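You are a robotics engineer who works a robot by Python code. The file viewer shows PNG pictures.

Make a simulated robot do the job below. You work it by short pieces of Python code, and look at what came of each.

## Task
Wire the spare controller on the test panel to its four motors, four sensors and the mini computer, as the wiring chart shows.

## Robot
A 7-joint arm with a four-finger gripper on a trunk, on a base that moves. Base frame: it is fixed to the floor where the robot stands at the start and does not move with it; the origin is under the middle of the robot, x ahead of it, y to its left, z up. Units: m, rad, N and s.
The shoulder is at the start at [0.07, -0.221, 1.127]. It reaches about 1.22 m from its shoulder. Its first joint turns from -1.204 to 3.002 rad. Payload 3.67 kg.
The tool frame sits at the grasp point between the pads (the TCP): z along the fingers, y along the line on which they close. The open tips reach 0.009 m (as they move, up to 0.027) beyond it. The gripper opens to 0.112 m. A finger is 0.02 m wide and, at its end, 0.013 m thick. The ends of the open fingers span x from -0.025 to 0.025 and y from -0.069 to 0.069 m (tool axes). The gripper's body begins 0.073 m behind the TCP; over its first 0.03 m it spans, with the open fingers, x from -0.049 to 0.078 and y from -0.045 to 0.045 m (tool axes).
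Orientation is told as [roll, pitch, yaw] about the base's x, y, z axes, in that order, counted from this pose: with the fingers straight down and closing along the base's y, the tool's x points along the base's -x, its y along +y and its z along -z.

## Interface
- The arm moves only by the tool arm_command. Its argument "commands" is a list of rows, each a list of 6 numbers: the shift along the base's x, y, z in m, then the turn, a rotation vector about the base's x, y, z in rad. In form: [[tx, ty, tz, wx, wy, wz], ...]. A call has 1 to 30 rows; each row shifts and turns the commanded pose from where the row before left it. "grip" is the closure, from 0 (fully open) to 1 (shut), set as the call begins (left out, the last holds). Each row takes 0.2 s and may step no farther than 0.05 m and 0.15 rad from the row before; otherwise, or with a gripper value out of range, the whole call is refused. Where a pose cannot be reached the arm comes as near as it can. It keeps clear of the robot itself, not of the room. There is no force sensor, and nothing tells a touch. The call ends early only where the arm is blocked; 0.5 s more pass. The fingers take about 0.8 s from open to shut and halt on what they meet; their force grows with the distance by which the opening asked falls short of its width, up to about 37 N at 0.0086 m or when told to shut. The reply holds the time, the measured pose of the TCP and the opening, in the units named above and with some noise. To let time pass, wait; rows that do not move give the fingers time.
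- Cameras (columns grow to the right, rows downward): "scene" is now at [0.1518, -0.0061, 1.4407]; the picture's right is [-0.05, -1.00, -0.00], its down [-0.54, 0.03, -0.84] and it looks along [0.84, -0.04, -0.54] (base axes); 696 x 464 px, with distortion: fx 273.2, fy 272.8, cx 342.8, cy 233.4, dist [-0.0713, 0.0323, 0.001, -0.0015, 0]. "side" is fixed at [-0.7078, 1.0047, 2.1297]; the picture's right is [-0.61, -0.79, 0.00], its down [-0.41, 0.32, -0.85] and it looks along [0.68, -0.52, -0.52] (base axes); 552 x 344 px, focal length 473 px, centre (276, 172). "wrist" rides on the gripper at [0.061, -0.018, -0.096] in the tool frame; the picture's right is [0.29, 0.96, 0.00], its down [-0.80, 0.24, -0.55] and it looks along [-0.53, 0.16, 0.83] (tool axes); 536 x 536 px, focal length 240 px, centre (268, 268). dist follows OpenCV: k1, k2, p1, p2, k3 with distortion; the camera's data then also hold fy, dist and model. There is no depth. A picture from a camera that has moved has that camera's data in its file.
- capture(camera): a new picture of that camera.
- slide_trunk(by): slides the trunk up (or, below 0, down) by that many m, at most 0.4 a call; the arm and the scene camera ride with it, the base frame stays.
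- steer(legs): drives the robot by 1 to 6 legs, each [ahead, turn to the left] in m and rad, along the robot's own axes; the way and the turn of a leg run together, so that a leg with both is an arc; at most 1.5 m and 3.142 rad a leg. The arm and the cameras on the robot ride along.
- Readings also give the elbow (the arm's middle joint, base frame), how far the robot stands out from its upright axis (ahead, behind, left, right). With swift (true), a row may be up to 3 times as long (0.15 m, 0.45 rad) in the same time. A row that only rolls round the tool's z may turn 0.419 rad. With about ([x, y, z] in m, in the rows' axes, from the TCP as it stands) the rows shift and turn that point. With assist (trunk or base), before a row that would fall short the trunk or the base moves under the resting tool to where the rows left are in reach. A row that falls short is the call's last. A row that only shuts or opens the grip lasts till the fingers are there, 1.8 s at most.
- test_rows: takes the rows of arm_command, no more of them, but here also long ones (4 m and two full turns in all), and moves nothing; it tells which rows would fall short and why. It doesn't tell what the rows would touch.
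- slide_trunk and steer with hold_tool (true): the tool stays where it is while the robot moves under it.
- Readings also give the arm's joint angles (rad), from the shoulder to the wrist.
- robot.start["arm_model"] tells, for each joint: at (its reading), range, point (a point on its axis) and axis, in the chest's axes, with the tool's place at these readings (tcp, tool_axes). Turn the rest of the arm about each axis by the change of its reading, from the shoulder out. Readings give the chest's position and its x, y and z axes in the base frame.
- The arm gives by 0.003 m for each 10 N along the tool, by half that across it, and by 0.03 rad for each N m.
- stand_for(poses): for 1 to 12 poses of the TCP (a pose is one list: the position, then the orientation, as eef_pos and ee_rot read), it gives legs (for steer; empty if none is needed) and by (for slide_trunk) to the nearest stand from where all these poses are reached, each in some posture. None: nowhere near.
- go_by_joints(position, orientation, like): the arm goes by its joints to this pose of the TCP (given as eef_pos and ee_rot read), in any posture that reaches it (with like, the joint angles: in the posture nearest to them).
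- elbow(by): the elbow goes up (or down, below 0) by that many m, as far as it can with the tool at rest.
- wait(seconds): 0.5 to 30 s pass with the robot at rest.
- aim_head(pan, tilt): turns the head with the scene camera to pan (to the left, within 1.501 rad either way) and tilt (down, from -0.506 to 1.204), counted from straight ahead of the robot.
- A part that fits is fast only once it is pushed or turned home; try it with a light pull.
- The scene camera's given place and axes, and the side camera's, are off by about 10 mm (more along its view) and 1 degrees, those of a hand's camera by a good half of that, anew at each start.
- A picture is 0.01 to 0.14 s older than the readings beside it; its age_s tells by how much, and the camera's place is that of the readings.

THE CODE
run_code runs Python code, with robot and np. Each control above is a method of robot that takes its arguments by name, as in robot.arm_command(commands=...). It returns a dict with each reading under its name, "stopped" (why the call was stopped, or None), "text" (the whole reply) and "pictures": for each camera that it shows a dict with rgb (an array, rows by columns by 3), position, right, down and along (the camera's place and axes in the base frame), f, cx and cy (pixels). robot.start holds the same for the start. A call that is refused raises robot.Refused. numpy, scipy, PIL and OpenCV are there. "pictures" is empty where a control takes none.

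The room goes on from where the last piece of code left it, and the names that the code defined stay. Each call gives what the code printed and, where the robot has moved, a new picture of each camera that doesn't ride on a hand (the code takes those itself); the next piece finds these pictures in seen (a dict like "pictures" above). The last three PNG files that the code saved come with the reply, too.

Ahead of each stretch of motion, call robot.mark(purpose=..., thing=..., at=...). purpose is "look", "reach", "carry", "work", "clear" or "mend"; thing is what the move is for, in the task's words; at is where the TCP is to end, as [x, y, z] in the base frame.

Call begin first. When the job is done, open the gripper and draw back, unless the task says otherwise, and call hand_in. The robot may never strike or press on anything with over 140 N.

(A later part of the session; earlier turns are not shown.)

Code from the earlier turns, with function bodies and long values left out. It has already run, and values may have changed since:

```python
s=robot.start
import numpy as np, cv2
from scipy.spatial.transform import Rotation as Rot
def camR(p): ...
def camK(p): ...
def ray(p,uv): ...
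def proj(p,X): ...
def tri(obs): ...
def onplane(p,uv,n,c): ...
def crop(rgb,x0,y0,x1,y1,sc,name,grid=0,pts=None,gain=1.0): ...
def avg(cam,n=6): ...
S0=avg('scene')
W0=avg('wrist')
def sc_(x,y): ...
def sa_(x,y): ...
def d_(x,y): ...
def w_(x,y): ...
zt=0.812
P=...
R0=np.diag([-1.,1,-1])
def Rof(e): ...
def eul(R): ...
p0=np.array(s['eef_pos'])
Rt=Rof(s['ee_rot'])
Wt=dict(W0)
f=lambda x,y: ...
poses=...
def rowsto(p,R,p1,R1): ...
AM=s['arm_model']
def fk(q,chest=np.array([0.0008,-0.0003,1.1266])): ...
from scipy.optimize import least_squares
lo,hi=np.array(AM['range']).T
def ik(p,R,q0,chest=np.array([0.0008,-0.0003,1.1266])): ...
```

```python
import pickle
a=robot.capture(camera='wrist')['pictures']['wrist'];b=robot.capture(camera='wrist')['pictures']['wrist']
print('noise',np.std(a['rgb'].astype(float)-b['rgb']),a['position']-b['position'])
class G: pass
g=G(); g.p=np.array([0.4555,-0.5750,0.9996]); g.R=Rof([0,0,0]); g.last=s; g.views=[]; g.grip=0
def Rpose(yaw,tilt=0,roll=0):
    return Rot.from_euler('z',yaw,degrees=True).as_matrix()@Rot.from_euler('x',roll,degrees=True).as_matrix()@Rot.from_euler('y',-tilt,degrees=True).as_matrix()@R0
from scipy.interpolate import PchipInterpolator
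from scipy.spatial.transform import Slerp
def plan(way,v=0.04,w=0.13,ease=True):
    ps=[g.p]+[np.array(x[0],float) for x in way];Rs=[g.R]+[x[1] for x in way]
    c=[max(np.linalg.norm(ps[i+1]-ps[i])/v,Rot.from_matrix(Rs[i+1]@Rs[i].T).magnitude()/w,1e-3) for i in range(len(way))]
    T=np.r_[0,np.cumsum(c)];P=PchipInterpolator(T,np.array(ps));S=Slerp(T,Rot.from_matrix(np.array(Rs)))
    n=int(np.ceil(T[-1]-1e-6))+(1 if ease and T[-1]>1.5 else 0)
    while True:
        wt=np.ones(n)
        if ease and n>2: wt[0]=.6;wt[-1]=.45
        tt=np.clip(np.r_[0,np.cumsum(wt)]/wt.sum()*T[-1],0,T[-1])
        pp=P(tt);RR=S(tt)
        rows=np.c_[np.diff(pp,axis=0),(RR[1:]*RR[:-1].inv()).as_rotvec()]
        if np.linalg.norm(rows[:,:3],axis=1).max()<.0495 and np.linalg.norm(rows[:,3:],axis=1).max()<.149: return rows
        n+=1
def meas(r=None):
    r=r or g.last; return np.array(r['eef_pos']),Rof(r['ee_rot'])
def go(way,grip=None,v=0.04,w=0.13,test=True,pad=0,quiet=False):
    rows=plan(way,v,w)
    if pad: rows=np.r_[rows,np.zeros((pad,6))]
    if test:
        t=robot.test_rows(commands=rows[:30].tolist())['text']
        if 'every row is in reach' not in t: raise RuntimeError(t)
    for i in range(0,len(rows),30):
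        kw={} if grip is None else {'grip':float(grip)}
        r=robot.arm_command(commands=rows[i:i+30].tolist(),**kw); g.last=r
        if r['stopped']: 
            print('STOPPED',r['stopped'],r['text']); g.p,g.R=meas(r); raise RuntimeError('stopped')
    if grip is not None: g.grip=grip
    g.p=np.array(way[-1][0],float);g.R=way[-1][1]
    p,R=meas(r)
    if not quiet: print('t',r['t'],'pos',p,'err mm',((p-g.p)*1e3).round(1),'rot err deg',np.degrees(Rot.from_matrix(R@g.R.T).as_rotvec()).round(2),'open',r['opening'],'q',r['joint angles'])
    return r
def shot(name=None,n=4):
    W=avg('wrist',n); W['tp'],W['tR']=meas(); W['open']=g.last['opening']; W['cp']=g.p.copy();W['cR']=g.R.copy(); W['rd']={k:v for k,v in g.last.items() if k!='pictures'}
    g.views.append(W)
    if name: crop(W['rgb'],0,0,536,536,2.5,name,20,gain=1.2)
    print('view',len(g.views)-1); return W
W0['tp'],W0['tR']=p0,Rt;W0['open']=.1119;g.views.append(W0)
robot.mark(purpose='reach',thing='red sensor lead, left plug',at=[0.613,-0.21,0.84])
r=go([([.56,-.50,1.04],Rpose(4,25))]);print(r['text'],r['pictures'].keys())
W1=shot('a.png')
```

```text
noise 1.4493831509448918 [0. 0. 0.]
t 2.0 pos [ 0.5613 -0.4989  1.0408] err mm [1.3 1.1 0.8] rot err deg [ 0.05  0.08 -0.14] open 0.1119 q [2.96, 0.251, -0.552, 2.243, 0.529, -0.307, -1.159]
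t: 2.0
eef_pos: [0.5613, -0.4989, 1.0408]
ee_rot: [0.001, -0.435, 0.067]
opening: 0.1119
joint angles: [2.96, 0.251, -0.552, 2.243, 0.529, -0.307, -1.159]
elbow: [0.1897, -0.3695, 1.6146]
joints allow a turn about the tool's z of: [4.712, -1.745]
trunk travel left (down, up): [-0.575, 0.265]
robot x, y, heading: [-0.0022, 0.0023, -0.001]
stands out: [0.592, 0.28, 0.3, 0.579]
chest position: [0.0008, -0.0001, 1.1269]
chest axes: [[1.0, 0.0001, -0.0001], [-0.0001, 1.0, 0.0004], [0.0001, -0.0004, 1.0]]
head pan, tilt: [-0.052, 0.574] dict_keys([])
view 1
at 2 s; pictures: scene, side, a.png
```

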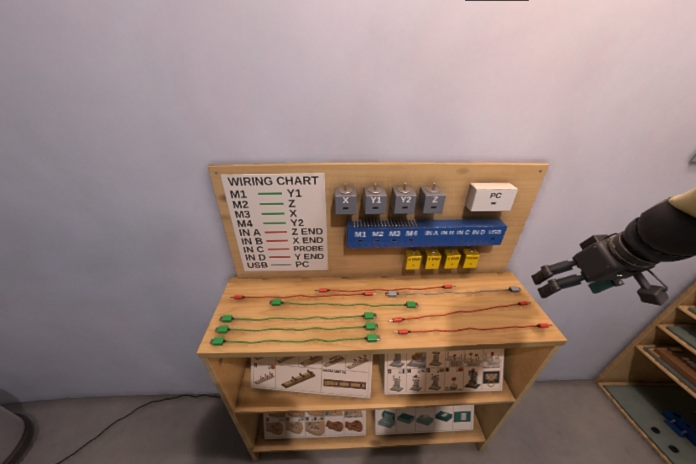

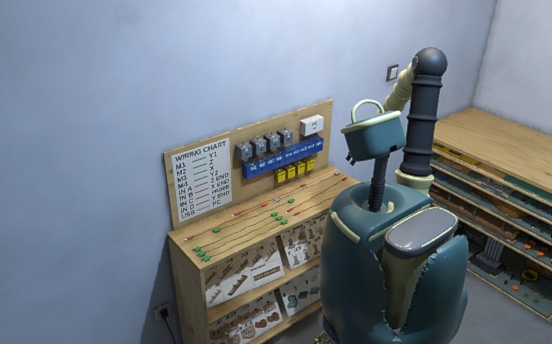

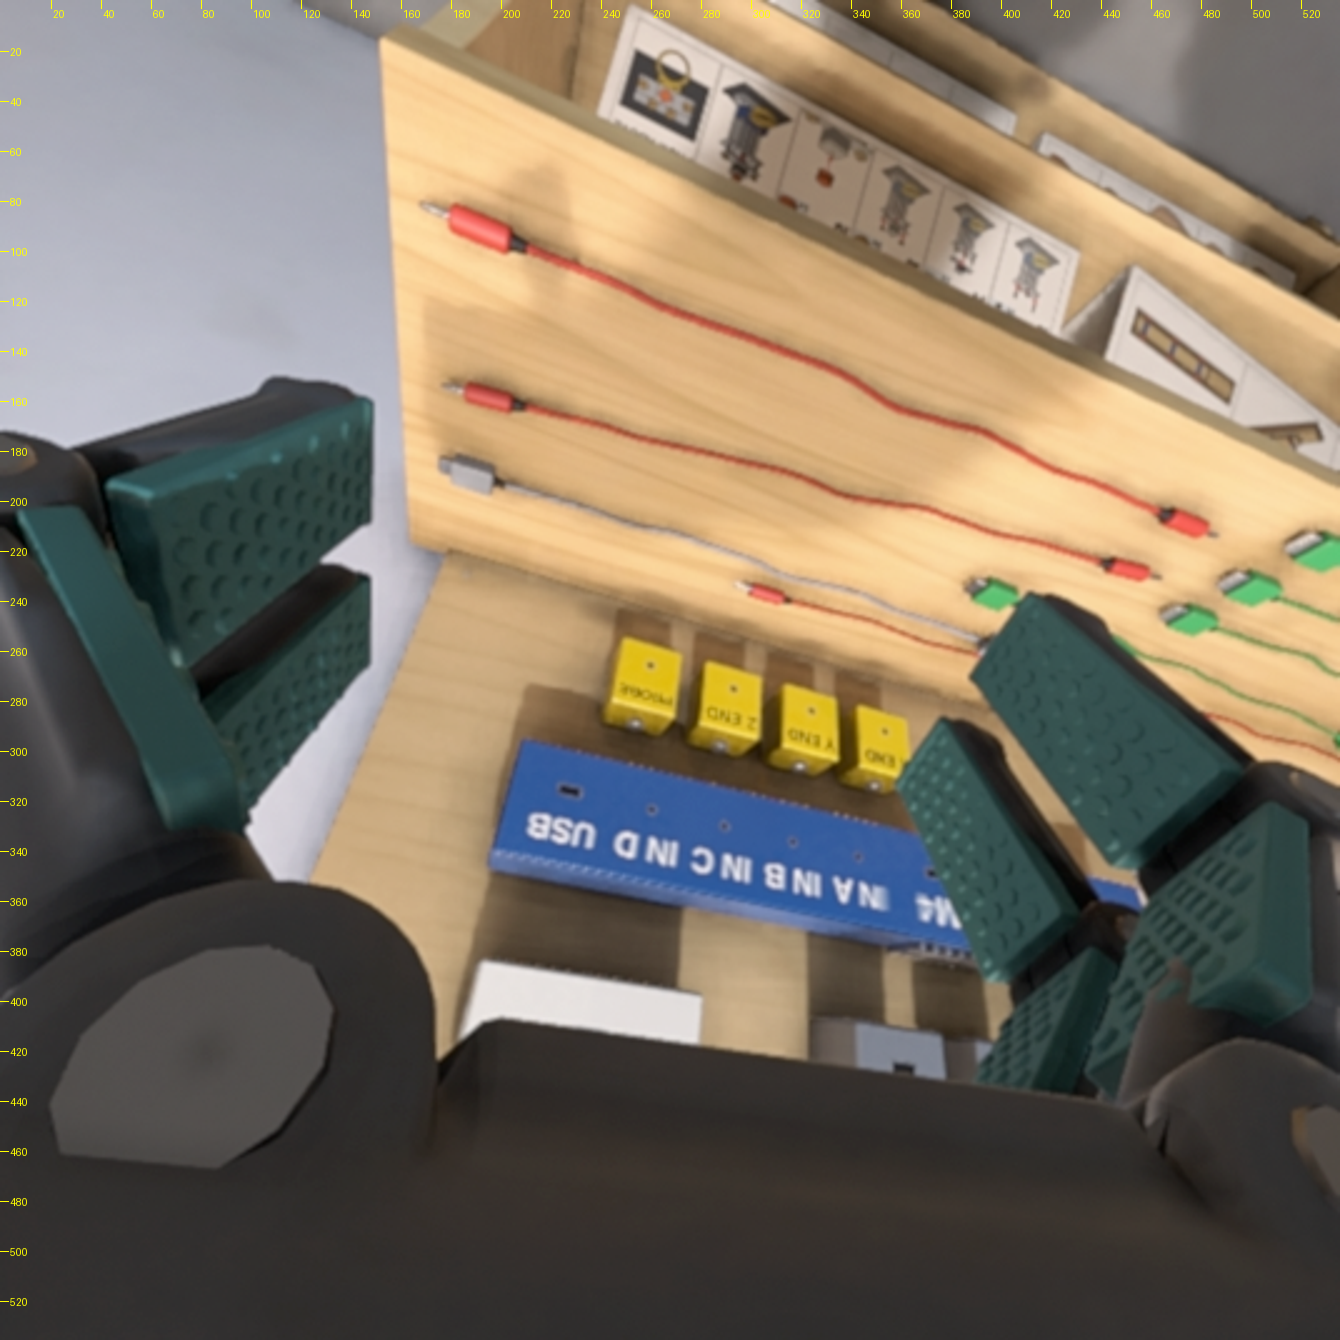

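```python
S1=avg('scene'); S1['tp'],S1['tR']=meas()
p,R=meas()
pts=[p+R@np.array(x) for x in [(-.025,.056,.009),(.025,.056,.009),(-.049,.045,-.073),(-.049,-.045,-.073),(-.049,.045,-.103),(.078,0,-.073),(.078,0,-.103),(.061,-.018,-.096),(0,0,-.1665),(0,0,-.2215),(0,0,0)]]
crop(S1['rgb'],520,180,696,320,9,'a.png',10,proj(S1,pts),gain=1.7)
```

```text
at 2 s; pictures: a.png
```

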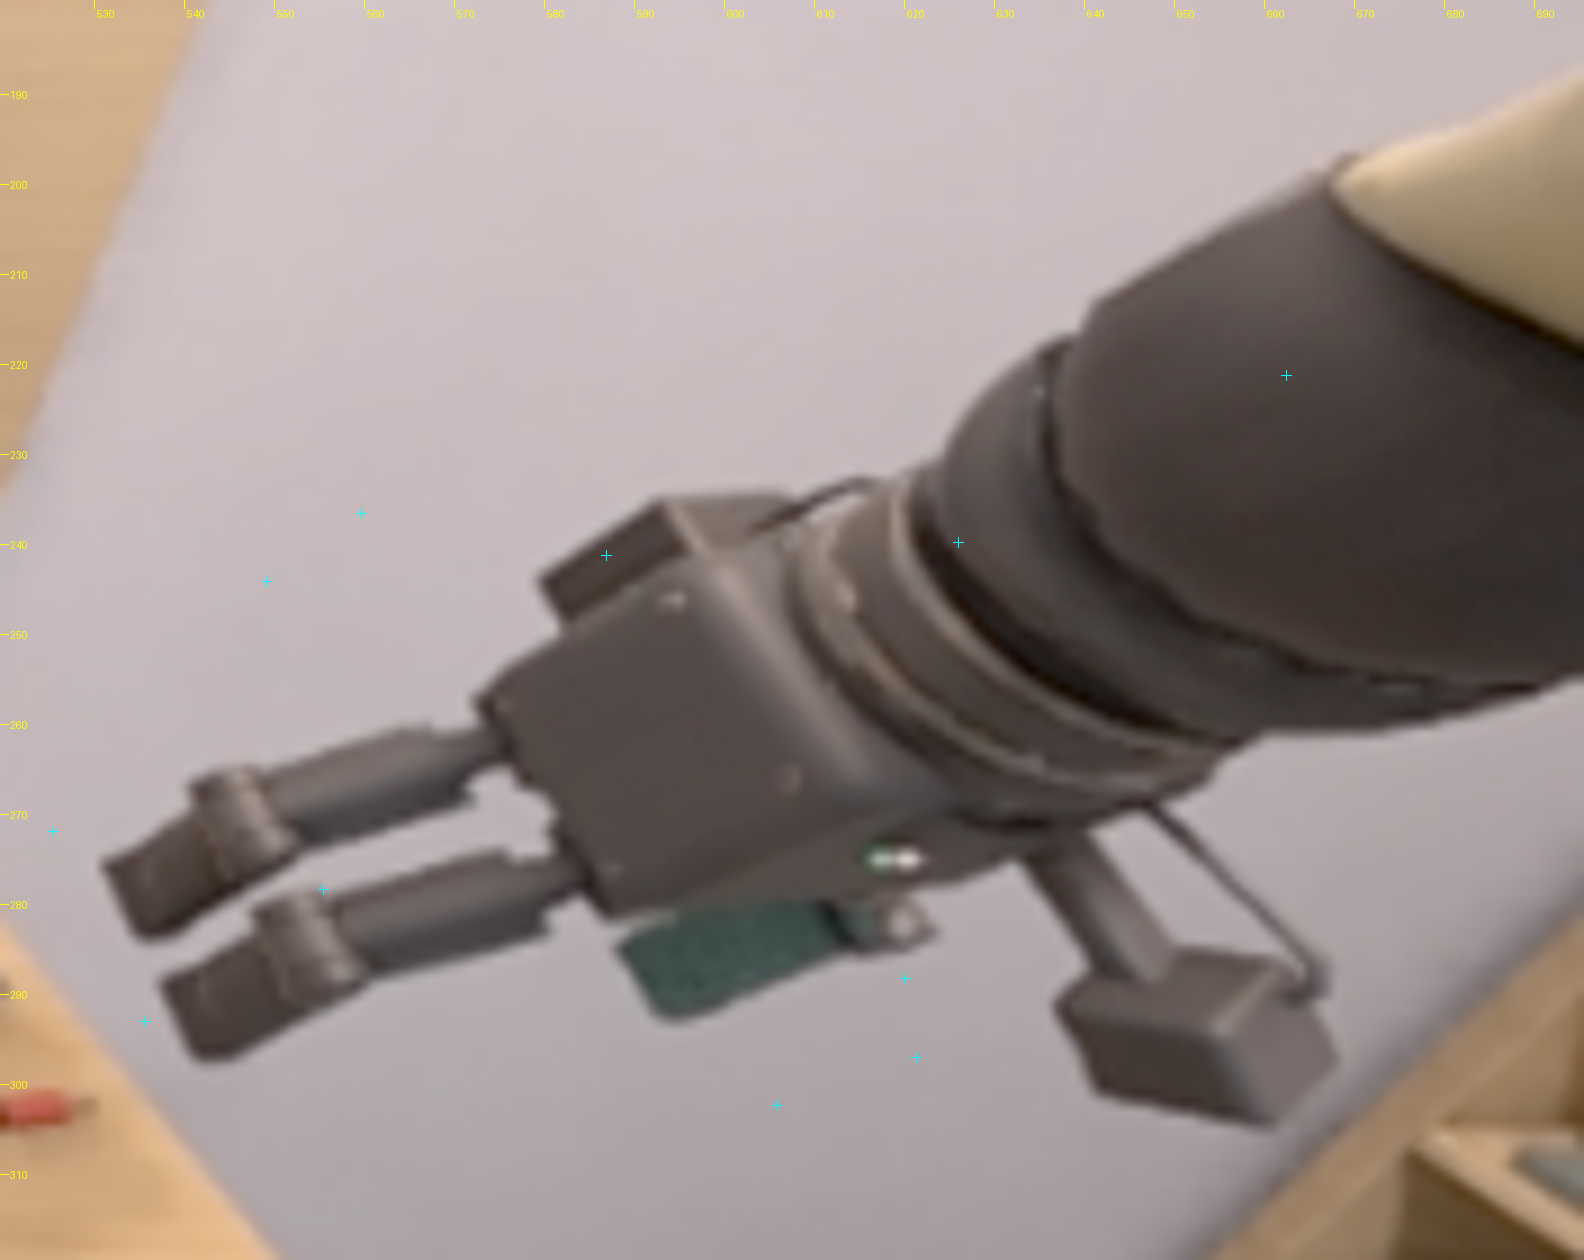

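```python
r=go([([.665,-.40,1.03],Rpose(15,38))])
W2=shot('a.png');S2=avg('scene'); S2['tp'],S2['tR']=meas()
r=go([([.67,-.26,1.00],Rpose(25,35))])
W3=shot('b.png');S3=avg('scene'); S3['tp'],S3['tR']=meas()
```

```text
t 3.5 pos [ 0.6647 -0.4005  1.0312] err mm [-0.3 -0.5  1.2] rot err deg [0.23 0.02 0.02] open 0.1119 q [2.904, 0.485, -0.232, 2.208, 0.56, -0.051, -1.285]
view 2
t 4.9 pos [ 0.6682 -0.2591  1.0001] err mm [-1.8  0.9  0.1] rot err deg [-0.1  -0.12 -0.18] open 0.1119 q [2.772, 0.396, 0.01, 2.26, 0.548, 0.019, -1.222]
view 3
at 5 s; pictures: scene, side, a.png, b.png
```

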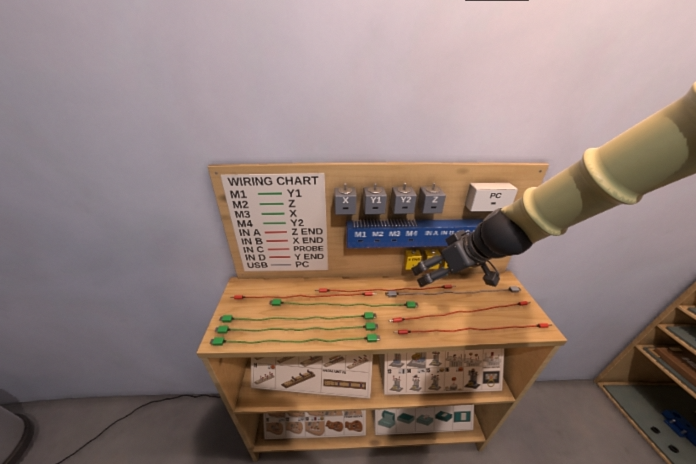

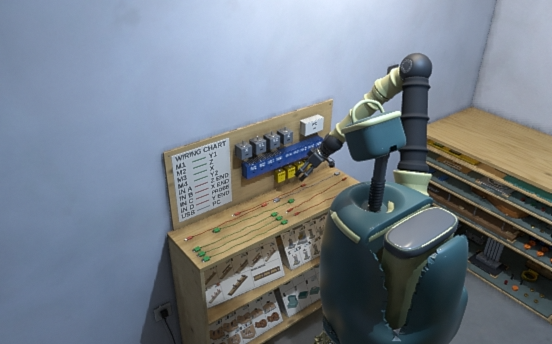

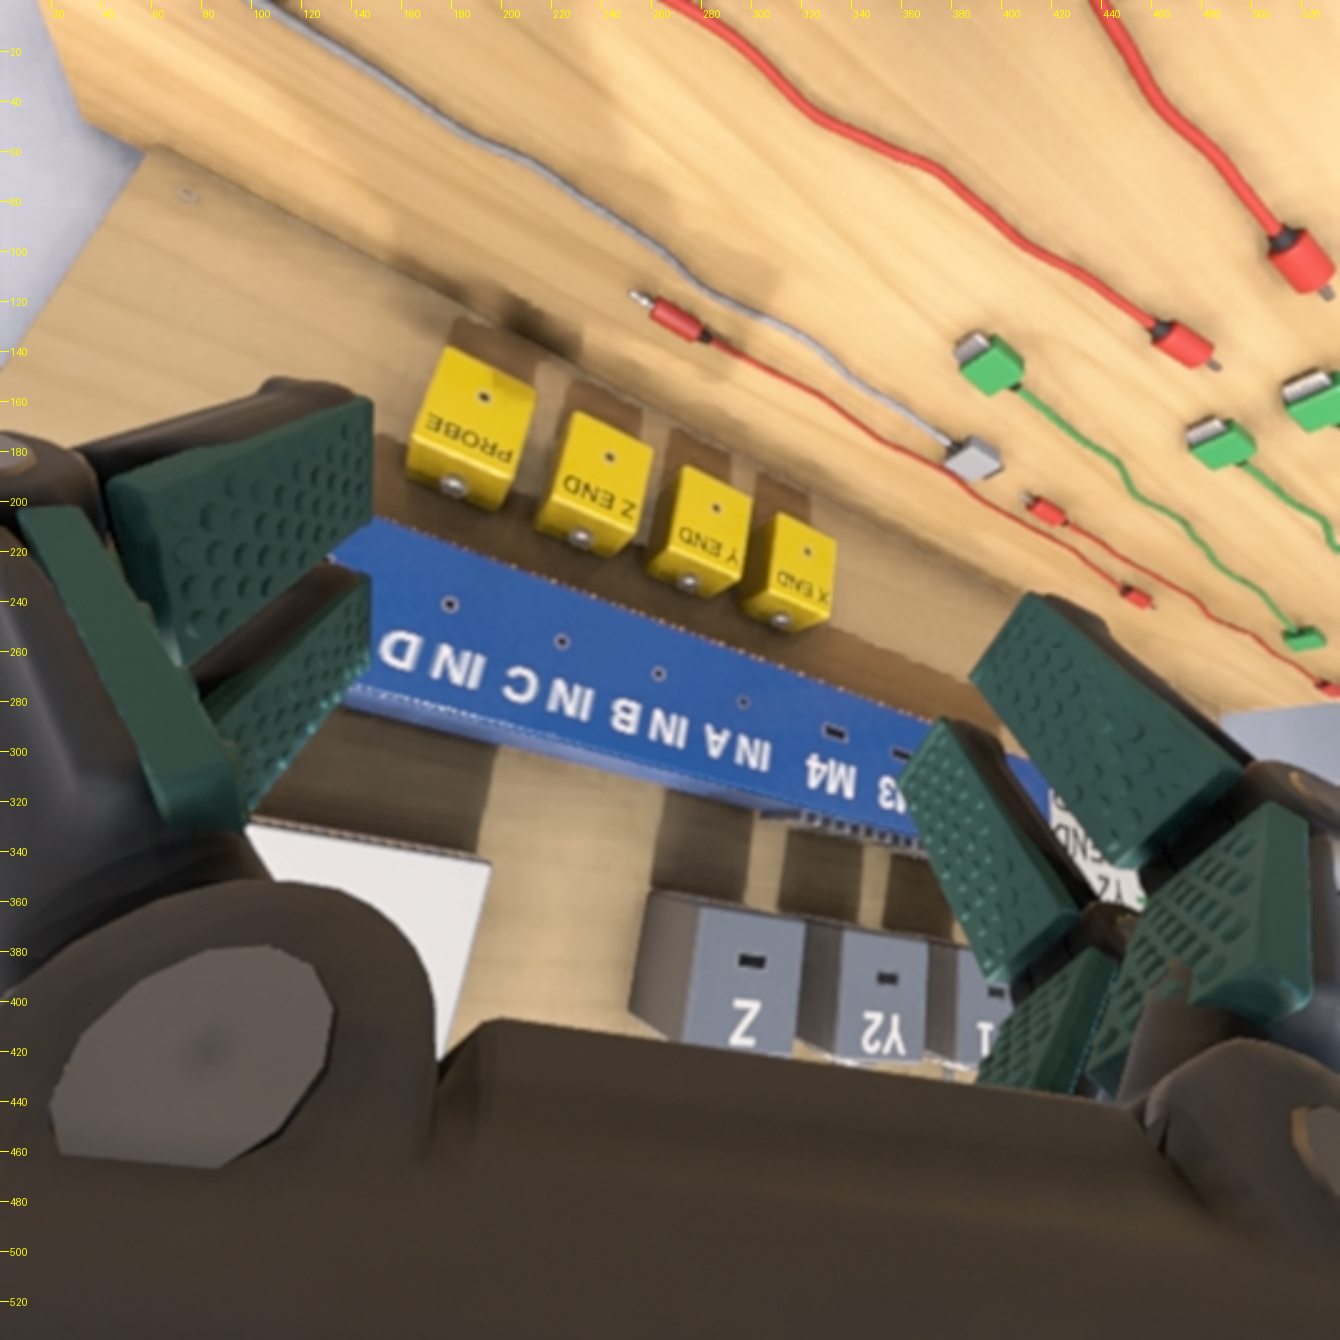

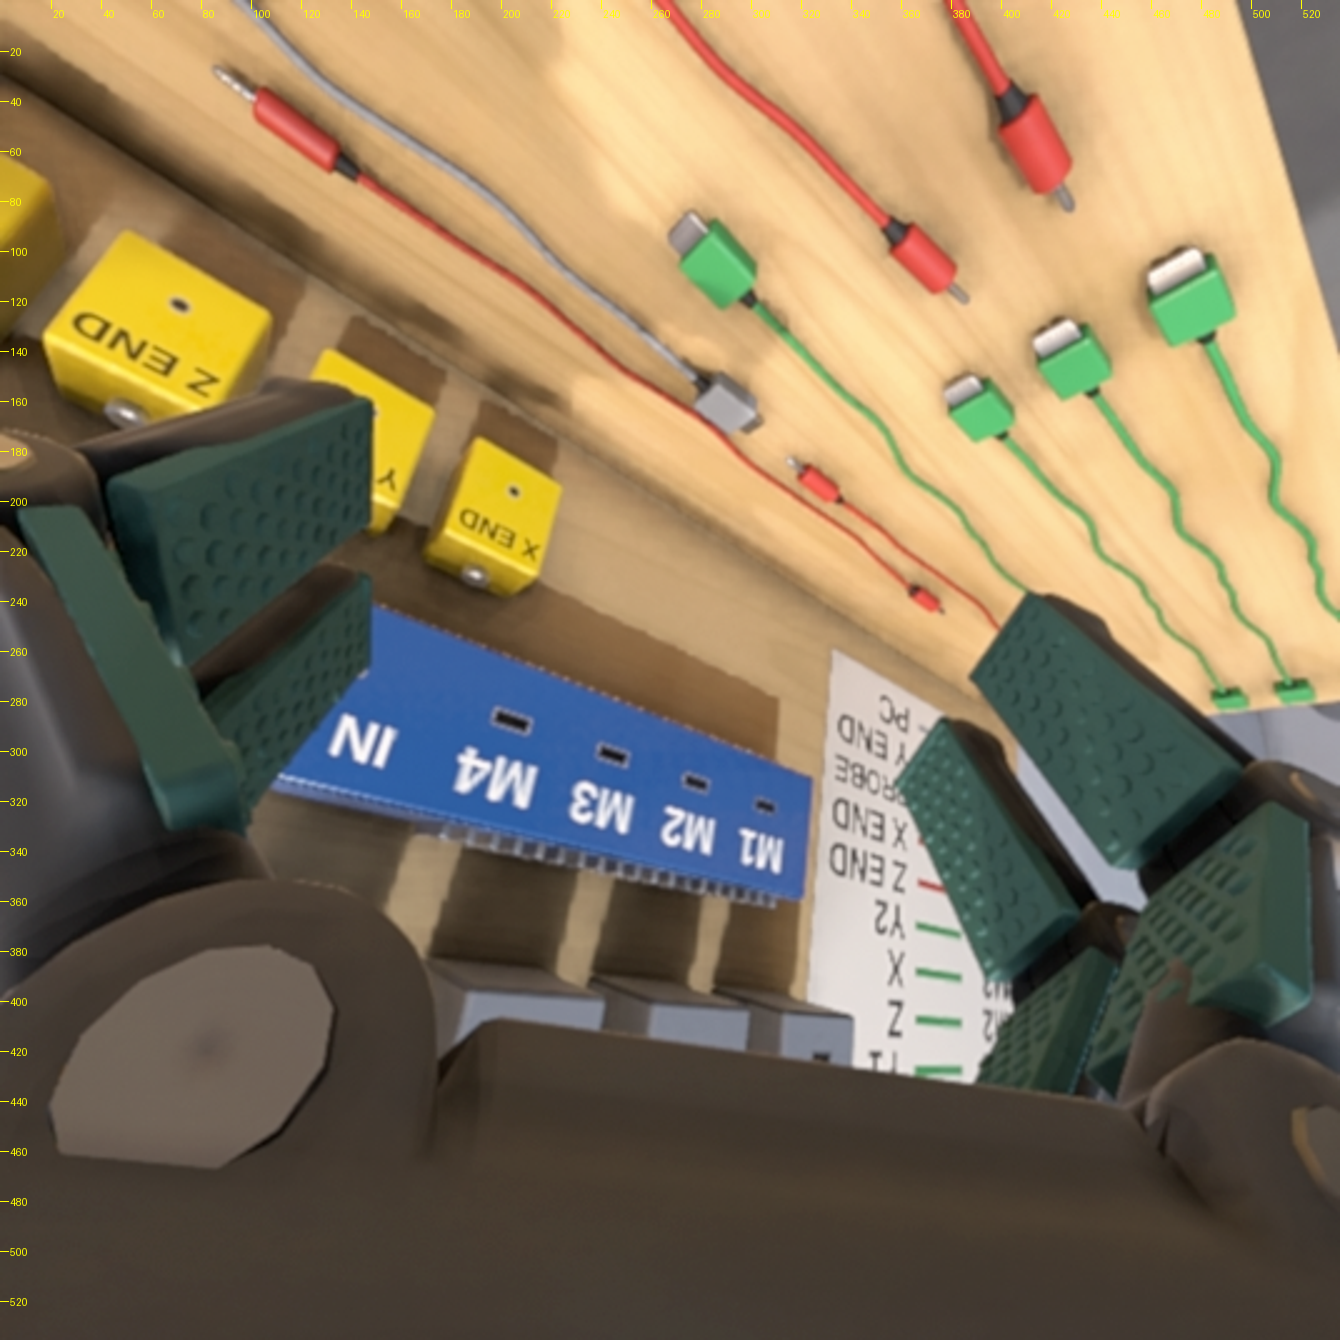

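```python
W0['cp'],W0['cR']=np.array([0.4555,-0.5750,0.9996]),Rof([0,0,0]);W0['rd']={k:v for k,v in s.items() if k!='pictures'}
Rc0=camR(Wt)
for W in g.views:
    pf,Rf,_=fk(W['rd']['joint angles'],np.array(W['rd']['chest position']))
    for nm,p,R in(('cmd',W['cp'],W['cR']),('meas',W['tp'],W['tR']),('fk',pf,Rf)):
        print(nm,(R.T@(W['position']-p)*1e3).round(2),np.degrees(Rot.from_matrix(R.T@camR(W)@Rc0.T).as_rotvec()).round(3),end=' | ')
    print()
def blob(W,uv,r=4,dark=True):
    im=W['rgb'].astype(float).max(2);u,v=uv
    for it in range(4):
        x0,y0=int(round(u))-r-2,int(round(v))-r-2
        a=im[y0:y0+2*r+5,x0:x0+2*r+5];yy,xx=np.mgrid[y0:y0+2*r+5,x0:x0+2*r+5]
        m=np.hypot(xx-u,yy-v)<=r+.5
        bg=np.median(a[~m]);lo_=a[m].min();w=np.clip(bg-.25*(bg-lo_)-a,0,None)*m
        u,v=(w*xx).sum()/w.sum(),(w*yy).sum()/w.sum()
    return (u,v)
def redc(W,uv,col='r'):
    a=W['rgb'].astype(float)
    m=((a[...,0]-a[...,1])/(a[...,0]+10)>.38) if col=='r' else (a[...,1]>a[...,0]+25)
    n,l,st,c=cv2.connectedComponentsWithStats(m.astype(np.uint8))
    return tuple(c[l[int(round(uv[1])),int(round(uv[0]))]])
O={}
def add(i,d,r=4):
    for k,v in d.items():
        rr=v[2] if len(v)>2 else r
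        O[(i,k)]=blob(g.views[i],f(*v[:2]),rr)
add(0,{'PR':(700,1024),'ZE':(783,1036),'YE':(863,1048),'XE':(939,1060)},3)
add(1,{'PR':(650,665),'ZE':(733,689),'YE':(811,711),'XE':(884,732),'USB':(569,791,6),'D':(652,809),'C':(724,826),'B':(793,842),'A':(858,857)},3)
add(2,{'PR':(484,397),'ZE':(609,457),'YE':(716,508),'XE':(807,551),'D':(450,604),'C':(562,641),'B':(658,673),'A':(743,702),'M4':(835,733,6),'Z':(752,961,7),'Y2':(887,978,6),'Y1':(996,992,4)},3)
add(3,{'ZE':(179,304,4),'XE':(514,491,3),'M4':(511,720,9),'M3':(613,755,7),'M2':(696,782,6),'M1':(765,806,5)})
for k,v in O.items(): print(k,np.round(v,2))
crop(W3['rgb'],260,70,520,200,6,'a.png',10)
crop(W3['rgb'],170,260,330,340,9,'b.png',10,[O[(3,k)] for k in('M1','M2','M3','M4')])
crop(W2['rgb'],160,130,350,310,7,'c.png',10,[v for k,v in O.items() if k[0]==2])
```

```text
cmd [ 61.  -17.9 -95.5] [ 0.    -0.057  0.057] | meas [ 60.59 -16.86 -95.86] [ 0. -0. -0.] | fk [ 62.   -18.54 -95.59] [ 0.044 -0.047  0.054] | 
cmd [ 60.24 -15.96 -97.38] [0.193 0.062 0.253] | meas [ 61.9  -17.14 -97.15] [ 0.183 -0.015  0.107] | fk [ 62.46 -18.41 -96.32] [ 0.062 -0.055  0.072] | 
cmd [ 60.71 -19.37 -99.21] [ 0.064 -0.042  0.261] | meas [ 61.   -18.78 -98.12] [0.252 0.002 0.135] | fk [ 62.22 -19.59 -98.22] [ 0.007 -0.155  0.133] | 
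cmd [ 61.44 -16.26 -96.49] [ 0.216 -0.144  0.133] | meas [ 60.35 -18.27 -95.69] [-0.    -0.079  0.07 ] | fk [ 61.82 -18.94 -95.4 ] [-0.048 -0.182  0.138] | 
(0, 'PR') [279.92 409.39]
(0, 'ZE') [313.12 414.35]
(0, 'YE') [344.97 419.05]
(0, 'XE') [375.33 423.63]
(1, 'PR') [259.8  265.66]
(1, 'ZE') [292.99 275.07]
(1, 'YE') [324.2  283.86]
(1, 'XE') [353.53 292.11]
(1, 'USB') [227.37 315.87]
(1, 'D') [260.15 323.3 ]
(1, 'C') [289.26 330.03]
(1, 'B') [316.72 336.16]
(1, 'A') [342.77 342.15]
(2, 'PR') [193.24 158.38]
(2, 'ZE') [243.46 182.42]
(2, 'YE') [286.04 202.79]
(2, 'XE') [322.54 220.21]
(2, 'D') [179.53 241.29]
(2, 'C') [224.37 256.2 ]
(2, 'B') [263.01 269.06]
(2, 'A') [296.96 280.34]
(2, 'M4') [333.6  292.68]
(2, 'Z') [300.37 384.07]
(2, 'Y2') [354.52 391.  ]
(2, 'Y1') [398.07 396.52]
(3, 'ZE') [ 71.49 121.59]
(3, 'XE') [205.22 196.2 ]
(3, 'M4') [204.16 287.98]
(3, 'M3') [244.62 301.56]
(3, 'M2') [277.87 312.7 ]
(3, 'M1') [305.68 322.05]
at 5 s; pictures: a.png, b.png, c.png
```

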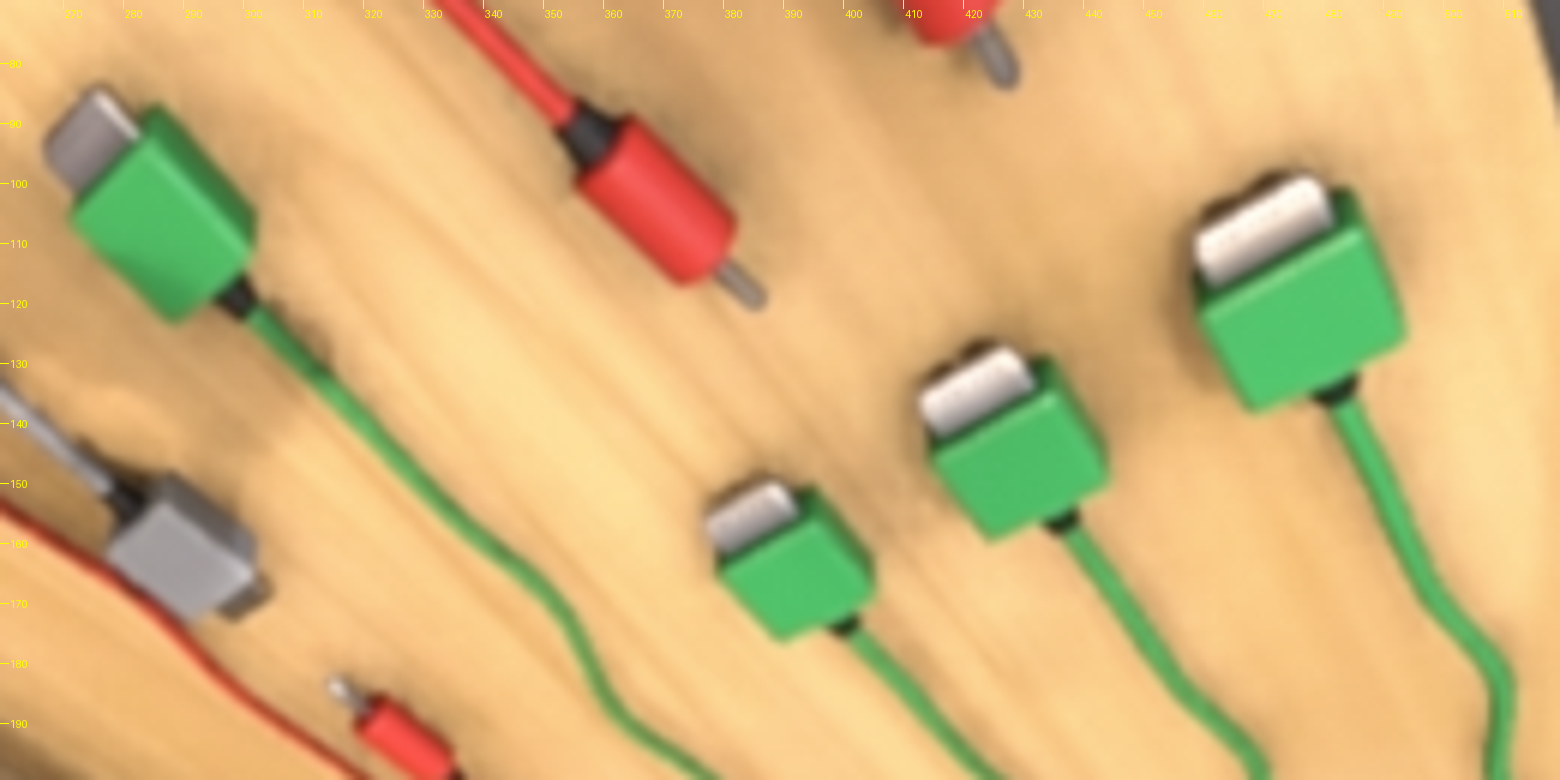

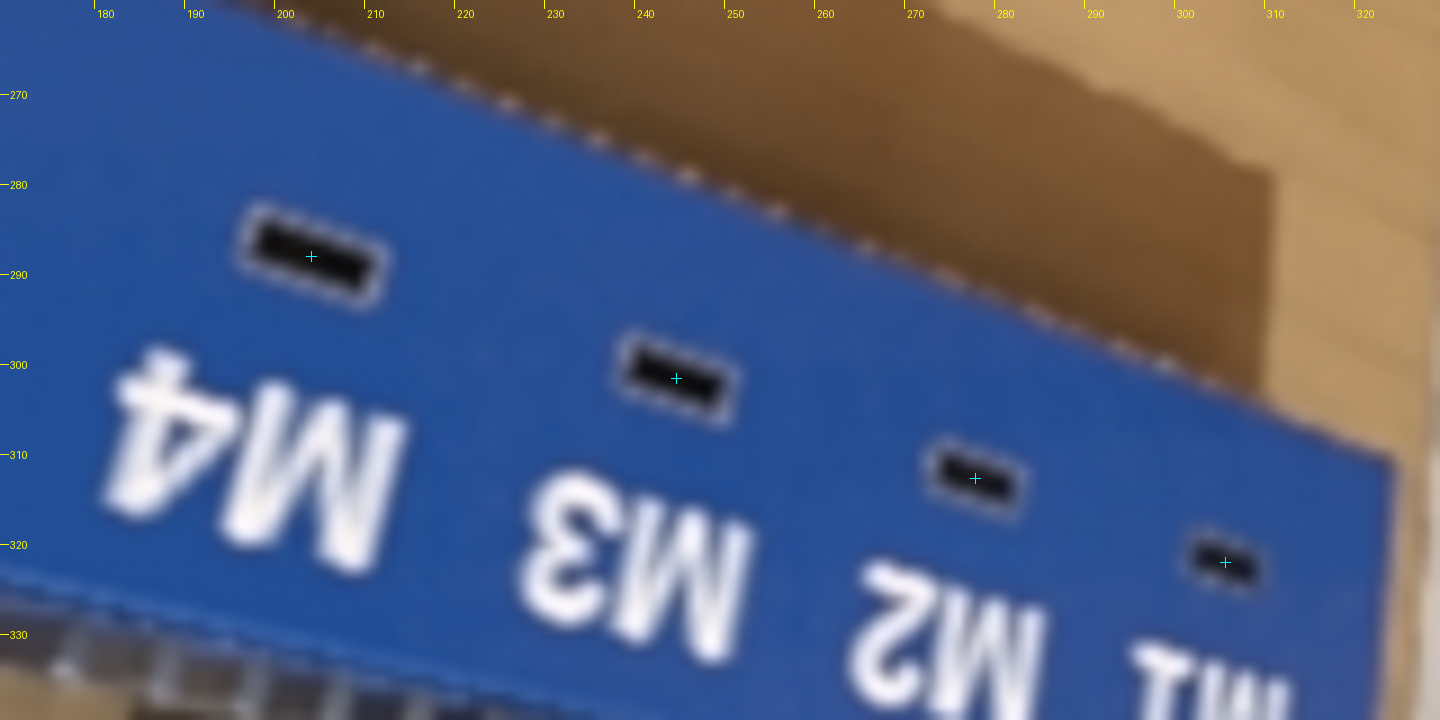

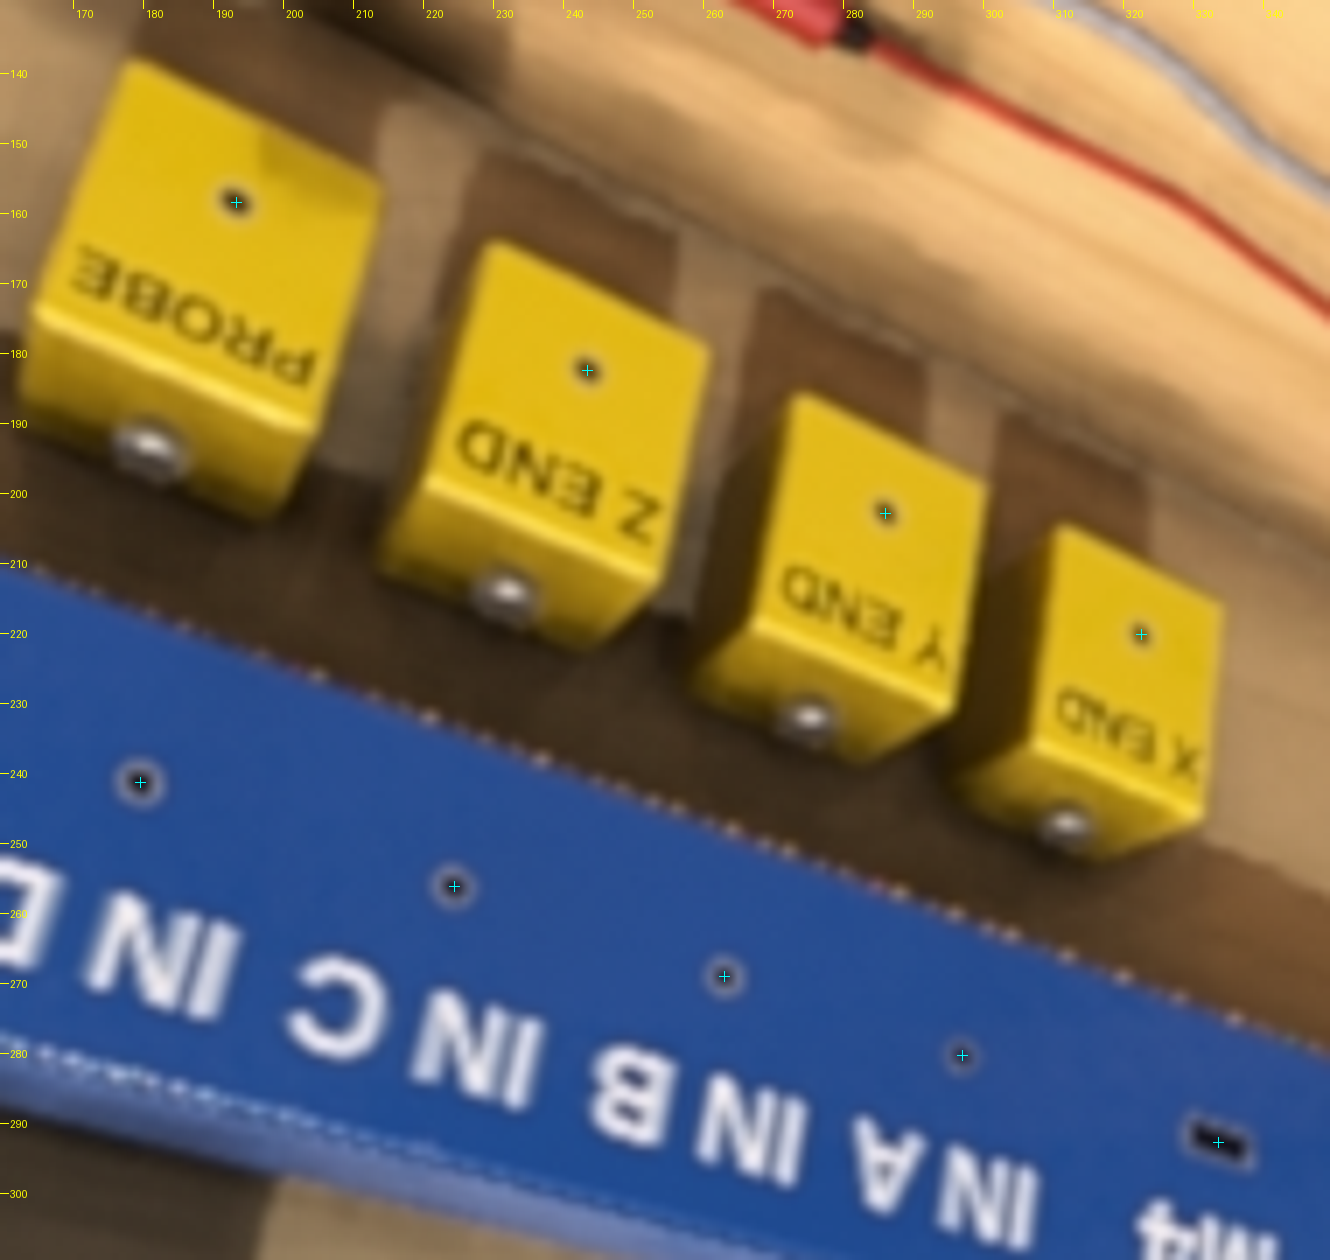

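```python
tc0=np.array([.061,-.018,-.096])
# nominal mount: mean of the given camera poses against the tool readings
def nominal():
    ts=[];rs=[]
    for W in g.views:
        ts.append(W['tR'].T@(W['position']-W['tp']));rs.append(W['tR'].T@camR(W))
    return np.mean(ts,0),Rot.from_matrix(np.array(rs)).mean().as_matrix()
def prior(W,tn,Rn):
    Rc=camR(W)@Rn.T;pc=W['position']-Rc@tn
    ps=[pc,W['tp'],W['cp']];Rs=[Rc,W['tR'],W['cR']];wt=np.array([1,1,0 if W.get('contact') else .5])
    return np.average(ps,0,wt),Rot.from_matrix(np.array(Rs)).mean(wt).as_matrix()
def pin(p,R,he,X,fl=240.3):
    t,Rc=he; c=((np.atleast_2d(X)-p)@R-t)@Rc
    return 267.5+fl*c[:,:2]/c[:,2:]
SO={'X':sc_(180,266),'Y1':sc_(387,264),'Y2':sc_(594,262),'Z':sc_(795,261),'PC':sc_(1214,233),'M1':sc_(282,495),'M2':sc_(400,493),'M3':sc_(518,491),'M4':sc_(636,489),'A':sc_(773,487),'B':sc_(882,485),'C':sc_(992,483),'D':sc_(1097,481),'USB':sc_(1210,479),'XE':sc_(653,666),'YE':sc_(790,663),'ZE':sc_(924,660),'PR':sc_(1055,657)}
X0={k:onplane(S0,v,[1,0,0],.803) for k,v in SO.items()}
# plug body centres (mask centroids after removing the thin lead)
def bodyc(W,uv,col,k=5):
    a=cv2.resize(W['rgb'],None,fx=4,fy=4,interpolation=cv2.INTER_CUBIC).astype(float)
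    if col=='r': m=(a[...,0]-a[...,1])/(a[...,0]+10)>.40
    else: m=(a[...,1]-a[...,0])>5
    m=cv2.morphologyEx(m.astype(np.uint8),cv2.MORPH_OPEN,cv2.getStructuringElement(cv2.MORPH_ELLIPSE,(k*4+1,k*4+1)))
    n,l,st,c=cv2.connectedComponentsWithStats(m)
    i=l[int(uv[1]*4+2),int(uv[0]*4+2)];assert i>0
    return tuple((c[i]+.5)/4-.5)
for i,d in {0:{'r4R':(560,706),'r3R':(550,805),'r1R':(795,928),'r3L':None},1:{'r4R':(480,227),'r3R':(487,397),'r1R':(767,594),'r4L':(1188,523),'r3L':(1130,570),'g1R':(997,595),'g2R':(1195,621),'g3R':(1256,589)},2:{'r1R':(676,321),'r3L':(1187,345),'r4L':(1302,262),'r2R':(1047,511),'r1L':(1137,597),'g1R':(992,366),'g2R':(1222,445),'g1L':(1303,638)},3:{'r1R':(296,128),'r3L':(923,258),'r4L':(1036,146),'r2R':(818,483),'r1L':(925,599),'g1R':(718,265),'g2R':(982,412),'g3R':(1075,365)}}.items():
    for k,v in d.items():
        if v is None: continue
        big=(i,k) in[(2,'r4L'),(3,'r4L'),(3,'r3L'),(2,'r3L')]
        O[(i,k)]=bodyc(g.views[i],f(*v),k[0],(9 if big else 4))
for k,v in P.items():
    if any(kk==k for _,kk in O): SO[k]=sa_(*v);X0[k]=onplane(S0,SO[k],[0,0,1],.819)
def BA(O,struct=False,fing=None,verbose=True,sp=.0005,sr=.0012):
    tn,Rn=nominal();vs=sorted({i for i,_ in O});ks=[k for k in X0 if any(kk==k for _,kk in O)]
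    pr={i:prior(g.views[i],tn,Rn) for i in vs}
    def un(x):
        he=(tn+x[:3],Rot.from_rotvec(x[3:6]).as_matrix()@Rn)
        S=dict(S0);Rs=Rot.from_rotvec(x[9:12]).as_matrix()@camR(S0);S['position']=S0['position']+x[6:9];S['right'],S['down'],S['along']=Rs.T
        V={i:(pr[i][0]+x[13+6*j:16+6*j],Rot.from_rotvec(x[16+6*j:19+6*j]).as_matrix()@pr[i][1]) for j,i in enumerate(vs)}
        o=13+6*len(vs);X={k:X0[k]+x[o+3*j:o+3*j+3] for j,k in enumerate(ks)}
        return he,S,V,X,240.3+x[12]*100
    def res(x):
        he,S,V,X,fl=un(x);r=[x[:3]/.006,x[3:6]/.012,x[6:9]/.012,x[9:12]/.02,[x[12]*100/.3]]
        for j in range(len(vs)): r+=[x[13+6*j:16+6*j]/sp,x[16+6*j:19+6*j]/sr]
        for (i,k),uv in O.items(): r.append((pin(*V[i],he,X[k],fl)[0]-uv)/(.5 if k[0] in 'rgu' else .15))
        kk=[k for k in ks if k in SO]; r.append(((proj(S,np.array([X[k] for k in kk]))-np.array([SO[k] for k in kk]))/.35).ravel())
        if fing is not None: r.append(fing(he,fl))
        if struct: r.append(struct(X))
        return np.concatenate(r)
    z=least_squares(res,np.zeros(13+6*len(vs)+3*len(ks)),x_scale=1e-3,loss='soft_l1',f_scale=2)
    he,S,V,X,fl=un(z.x);sd=np.sqrt(np.diag(np.linalg.inv(z.jac.T@z.jac)))
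    if verbose:
        print('cost',z.cost,len(z.fun),'he',(he[0]*1e3).round(1),np.degrees(z.x[3:6]).round(2),'sd',(sd[:3]*1e3).round(1),np.degrees(sd[3:6]).round(2),'f',fl,'scene',z.x[6:9].round(4),np.degrees(z.x[9:12]).round(2))
        o=13+6*len(vs)
        for j,k in enumerate(ks): print(k,X[k].round(4),(sd[o+3*j:o+3*j+3]*1e3).round(1),[tuple((pin(*V[i],he,X[k],fl)[0]-uv).round(1).tolist()) for (i,kk),uv in O.items() if kk==k])
    return he,S,V,X,fl
he,SC,V,X,fl=BA(O)
crop(W3['rgb'],100,140,170,280,10,'a.png',10,gain=1.5);crop(W3['rgb'],350,225,450,330,12,'b.png',10,gain=1.5)
```

```text
cost 396.676020118223 207 he [ 58.1 -13.6 -91.1] [ 0.12 -0.34  0.68] sd [2.3 4.  2.9] [0.17 0.3  0.2 ] f 240.32267943885972 scene [ 0.0149  0.005  -0.0036] [-0.31  0.74  0.68]
Y1 [ 0.8038 -0.1141  1.0939] [4.  3.6 3.2] [(-0.0, 0.0)]
Y2 [ 0.8032 -0.1938  1.0941] [3.9 3.7 3.2] [(-0.0, 0.0)]
Z [ 0.8032 -0.2729  1.0942] [3.9 3.8 3.3] [(0.0, -0.0)]
M1 [ 0.8151 -0.0797  0.9793] [4.4 3.6 3.3] [(-0.0, 0.0)]
M2 [ 0.8151 -0.1292  0.9794] [4.4 3.6 3.3] [(-0.0, 0.0)]
M3 [ 0.8147 -0.179   0.9795] [4.4 3.6 3.3] [(-0.0, 0.0)]
M4 [ 0.8139 -0.2291  0.9797] [4.1 3.6 3.4] [(0.0, -0.0), (-0.0, 0.0)]
A [ 0.814  -0.2884  0.9795] [4.3 3.8 3.4] [(0.1, -0.0), (-0.1, 0.0)]
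B [ 0.8137 -0.3362  0.9796] [4.3 3.9 3.4] [(-0.0, 0.0), (0.0, -0.0)]
C [ 0.8125 -0.3841  0.9801] [4.3 4.  3.5] [(0.0, -0.0), (-0.0, 0.0)]
D [ 0.8126 -0.4317  0.98  ] [4.3 4.1 3.6] [(-0.0, 0.0), (0.0, -0.0)]
USB [ 0.8122 -0.4823  0.9802] [4.5 4.3 3.7] [(-0.0, 0.0)]
XE [ 0.8221 -0.254   0.8752] [4.6 3.6 3.6] [(-0.0, -0.0), (0.1, 0.0), (-0.0, 0.0), (-0.0, -0.0)]
YE [ 0.8212 -0.3179  0.8757] [4.7 3.8 3.7] [(-0.0, 0.0), (0.0, -0.0), (-0.0, -0.0)]
ZE [ 0.821  -0.3813  0.8757] [4.6 3.9 3.7] [(0.0, -0.0), (-0.0, -0.0), (0.0, 0.0), (-0.0, -0.0)]
PR [ 0.8202 -0.4448  0.876 ] [4.7 4.1 4. ] [(0.0, -0.1), (-0.0, 0.0), (-0.0, 0.0)]
r1L [0.7918 0.0337 0.8057] [4.7 3.9 3.7] [(0.1, 0.1), (-0.2, 0.1)]
r1R [ 0.7888 -0.3726  0.808 ] [4.7 3.8 4. ] [(-0.1, 0.3), (-0.3, 0.1), (0.1, -0.1), (0.1, -0.0)]
r2R [ 0.7704 -0.1087  0.8066] [4.5 3.6 3.8] [(-0.1, -0.2), (0.1, 0.1)]
g1L [0.747  0.1768 0.8043] [4.5 4.2 3.6] [(-0.1, 0.2)]
g1R [ 0.7179 -0.2324  0.8105] [4.3 3.4 3.9] [(-40.7, -53.9), (0.7, 0.4), (0.2, 0.4)]
g2R [ 0.6833 -0.1     0.8086] [4.  3.4 3.5] [(-0.1, 0.1), (-0.0, -0.1), (0.1, 0.1)]
g3R [ 0.6447 -0.0982  0.8113] [3.8 3.4 3.7] [(1.9, 1.0), (-0.7, -2.5)]
r3L [ 0.6648 -0.1794  0.8079] [3.9 3.3 3.6] [(0.1, 0.2), (-0.3, -0.1), (0.2, -0.0)]
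r3R [ 0.7039 -0.5834  0.8101] [4.7 4.4 5. ] [(-0.1, 0.2), (-0.0, 0.0)]
r4L [ 0.6241 -0.186   0.8078] [3.7 3.2 3.6] [(-0.4, 0.1), (-0.2, -0.2), (0.5, 0.2)]
r4R [ 0.6211 -0.5926  0.8097] [4.2 4.3 5.1] [(-0.1, -0.0), (0.1, -0.0)]
at 5 s; pictures: a.png, b.png
```

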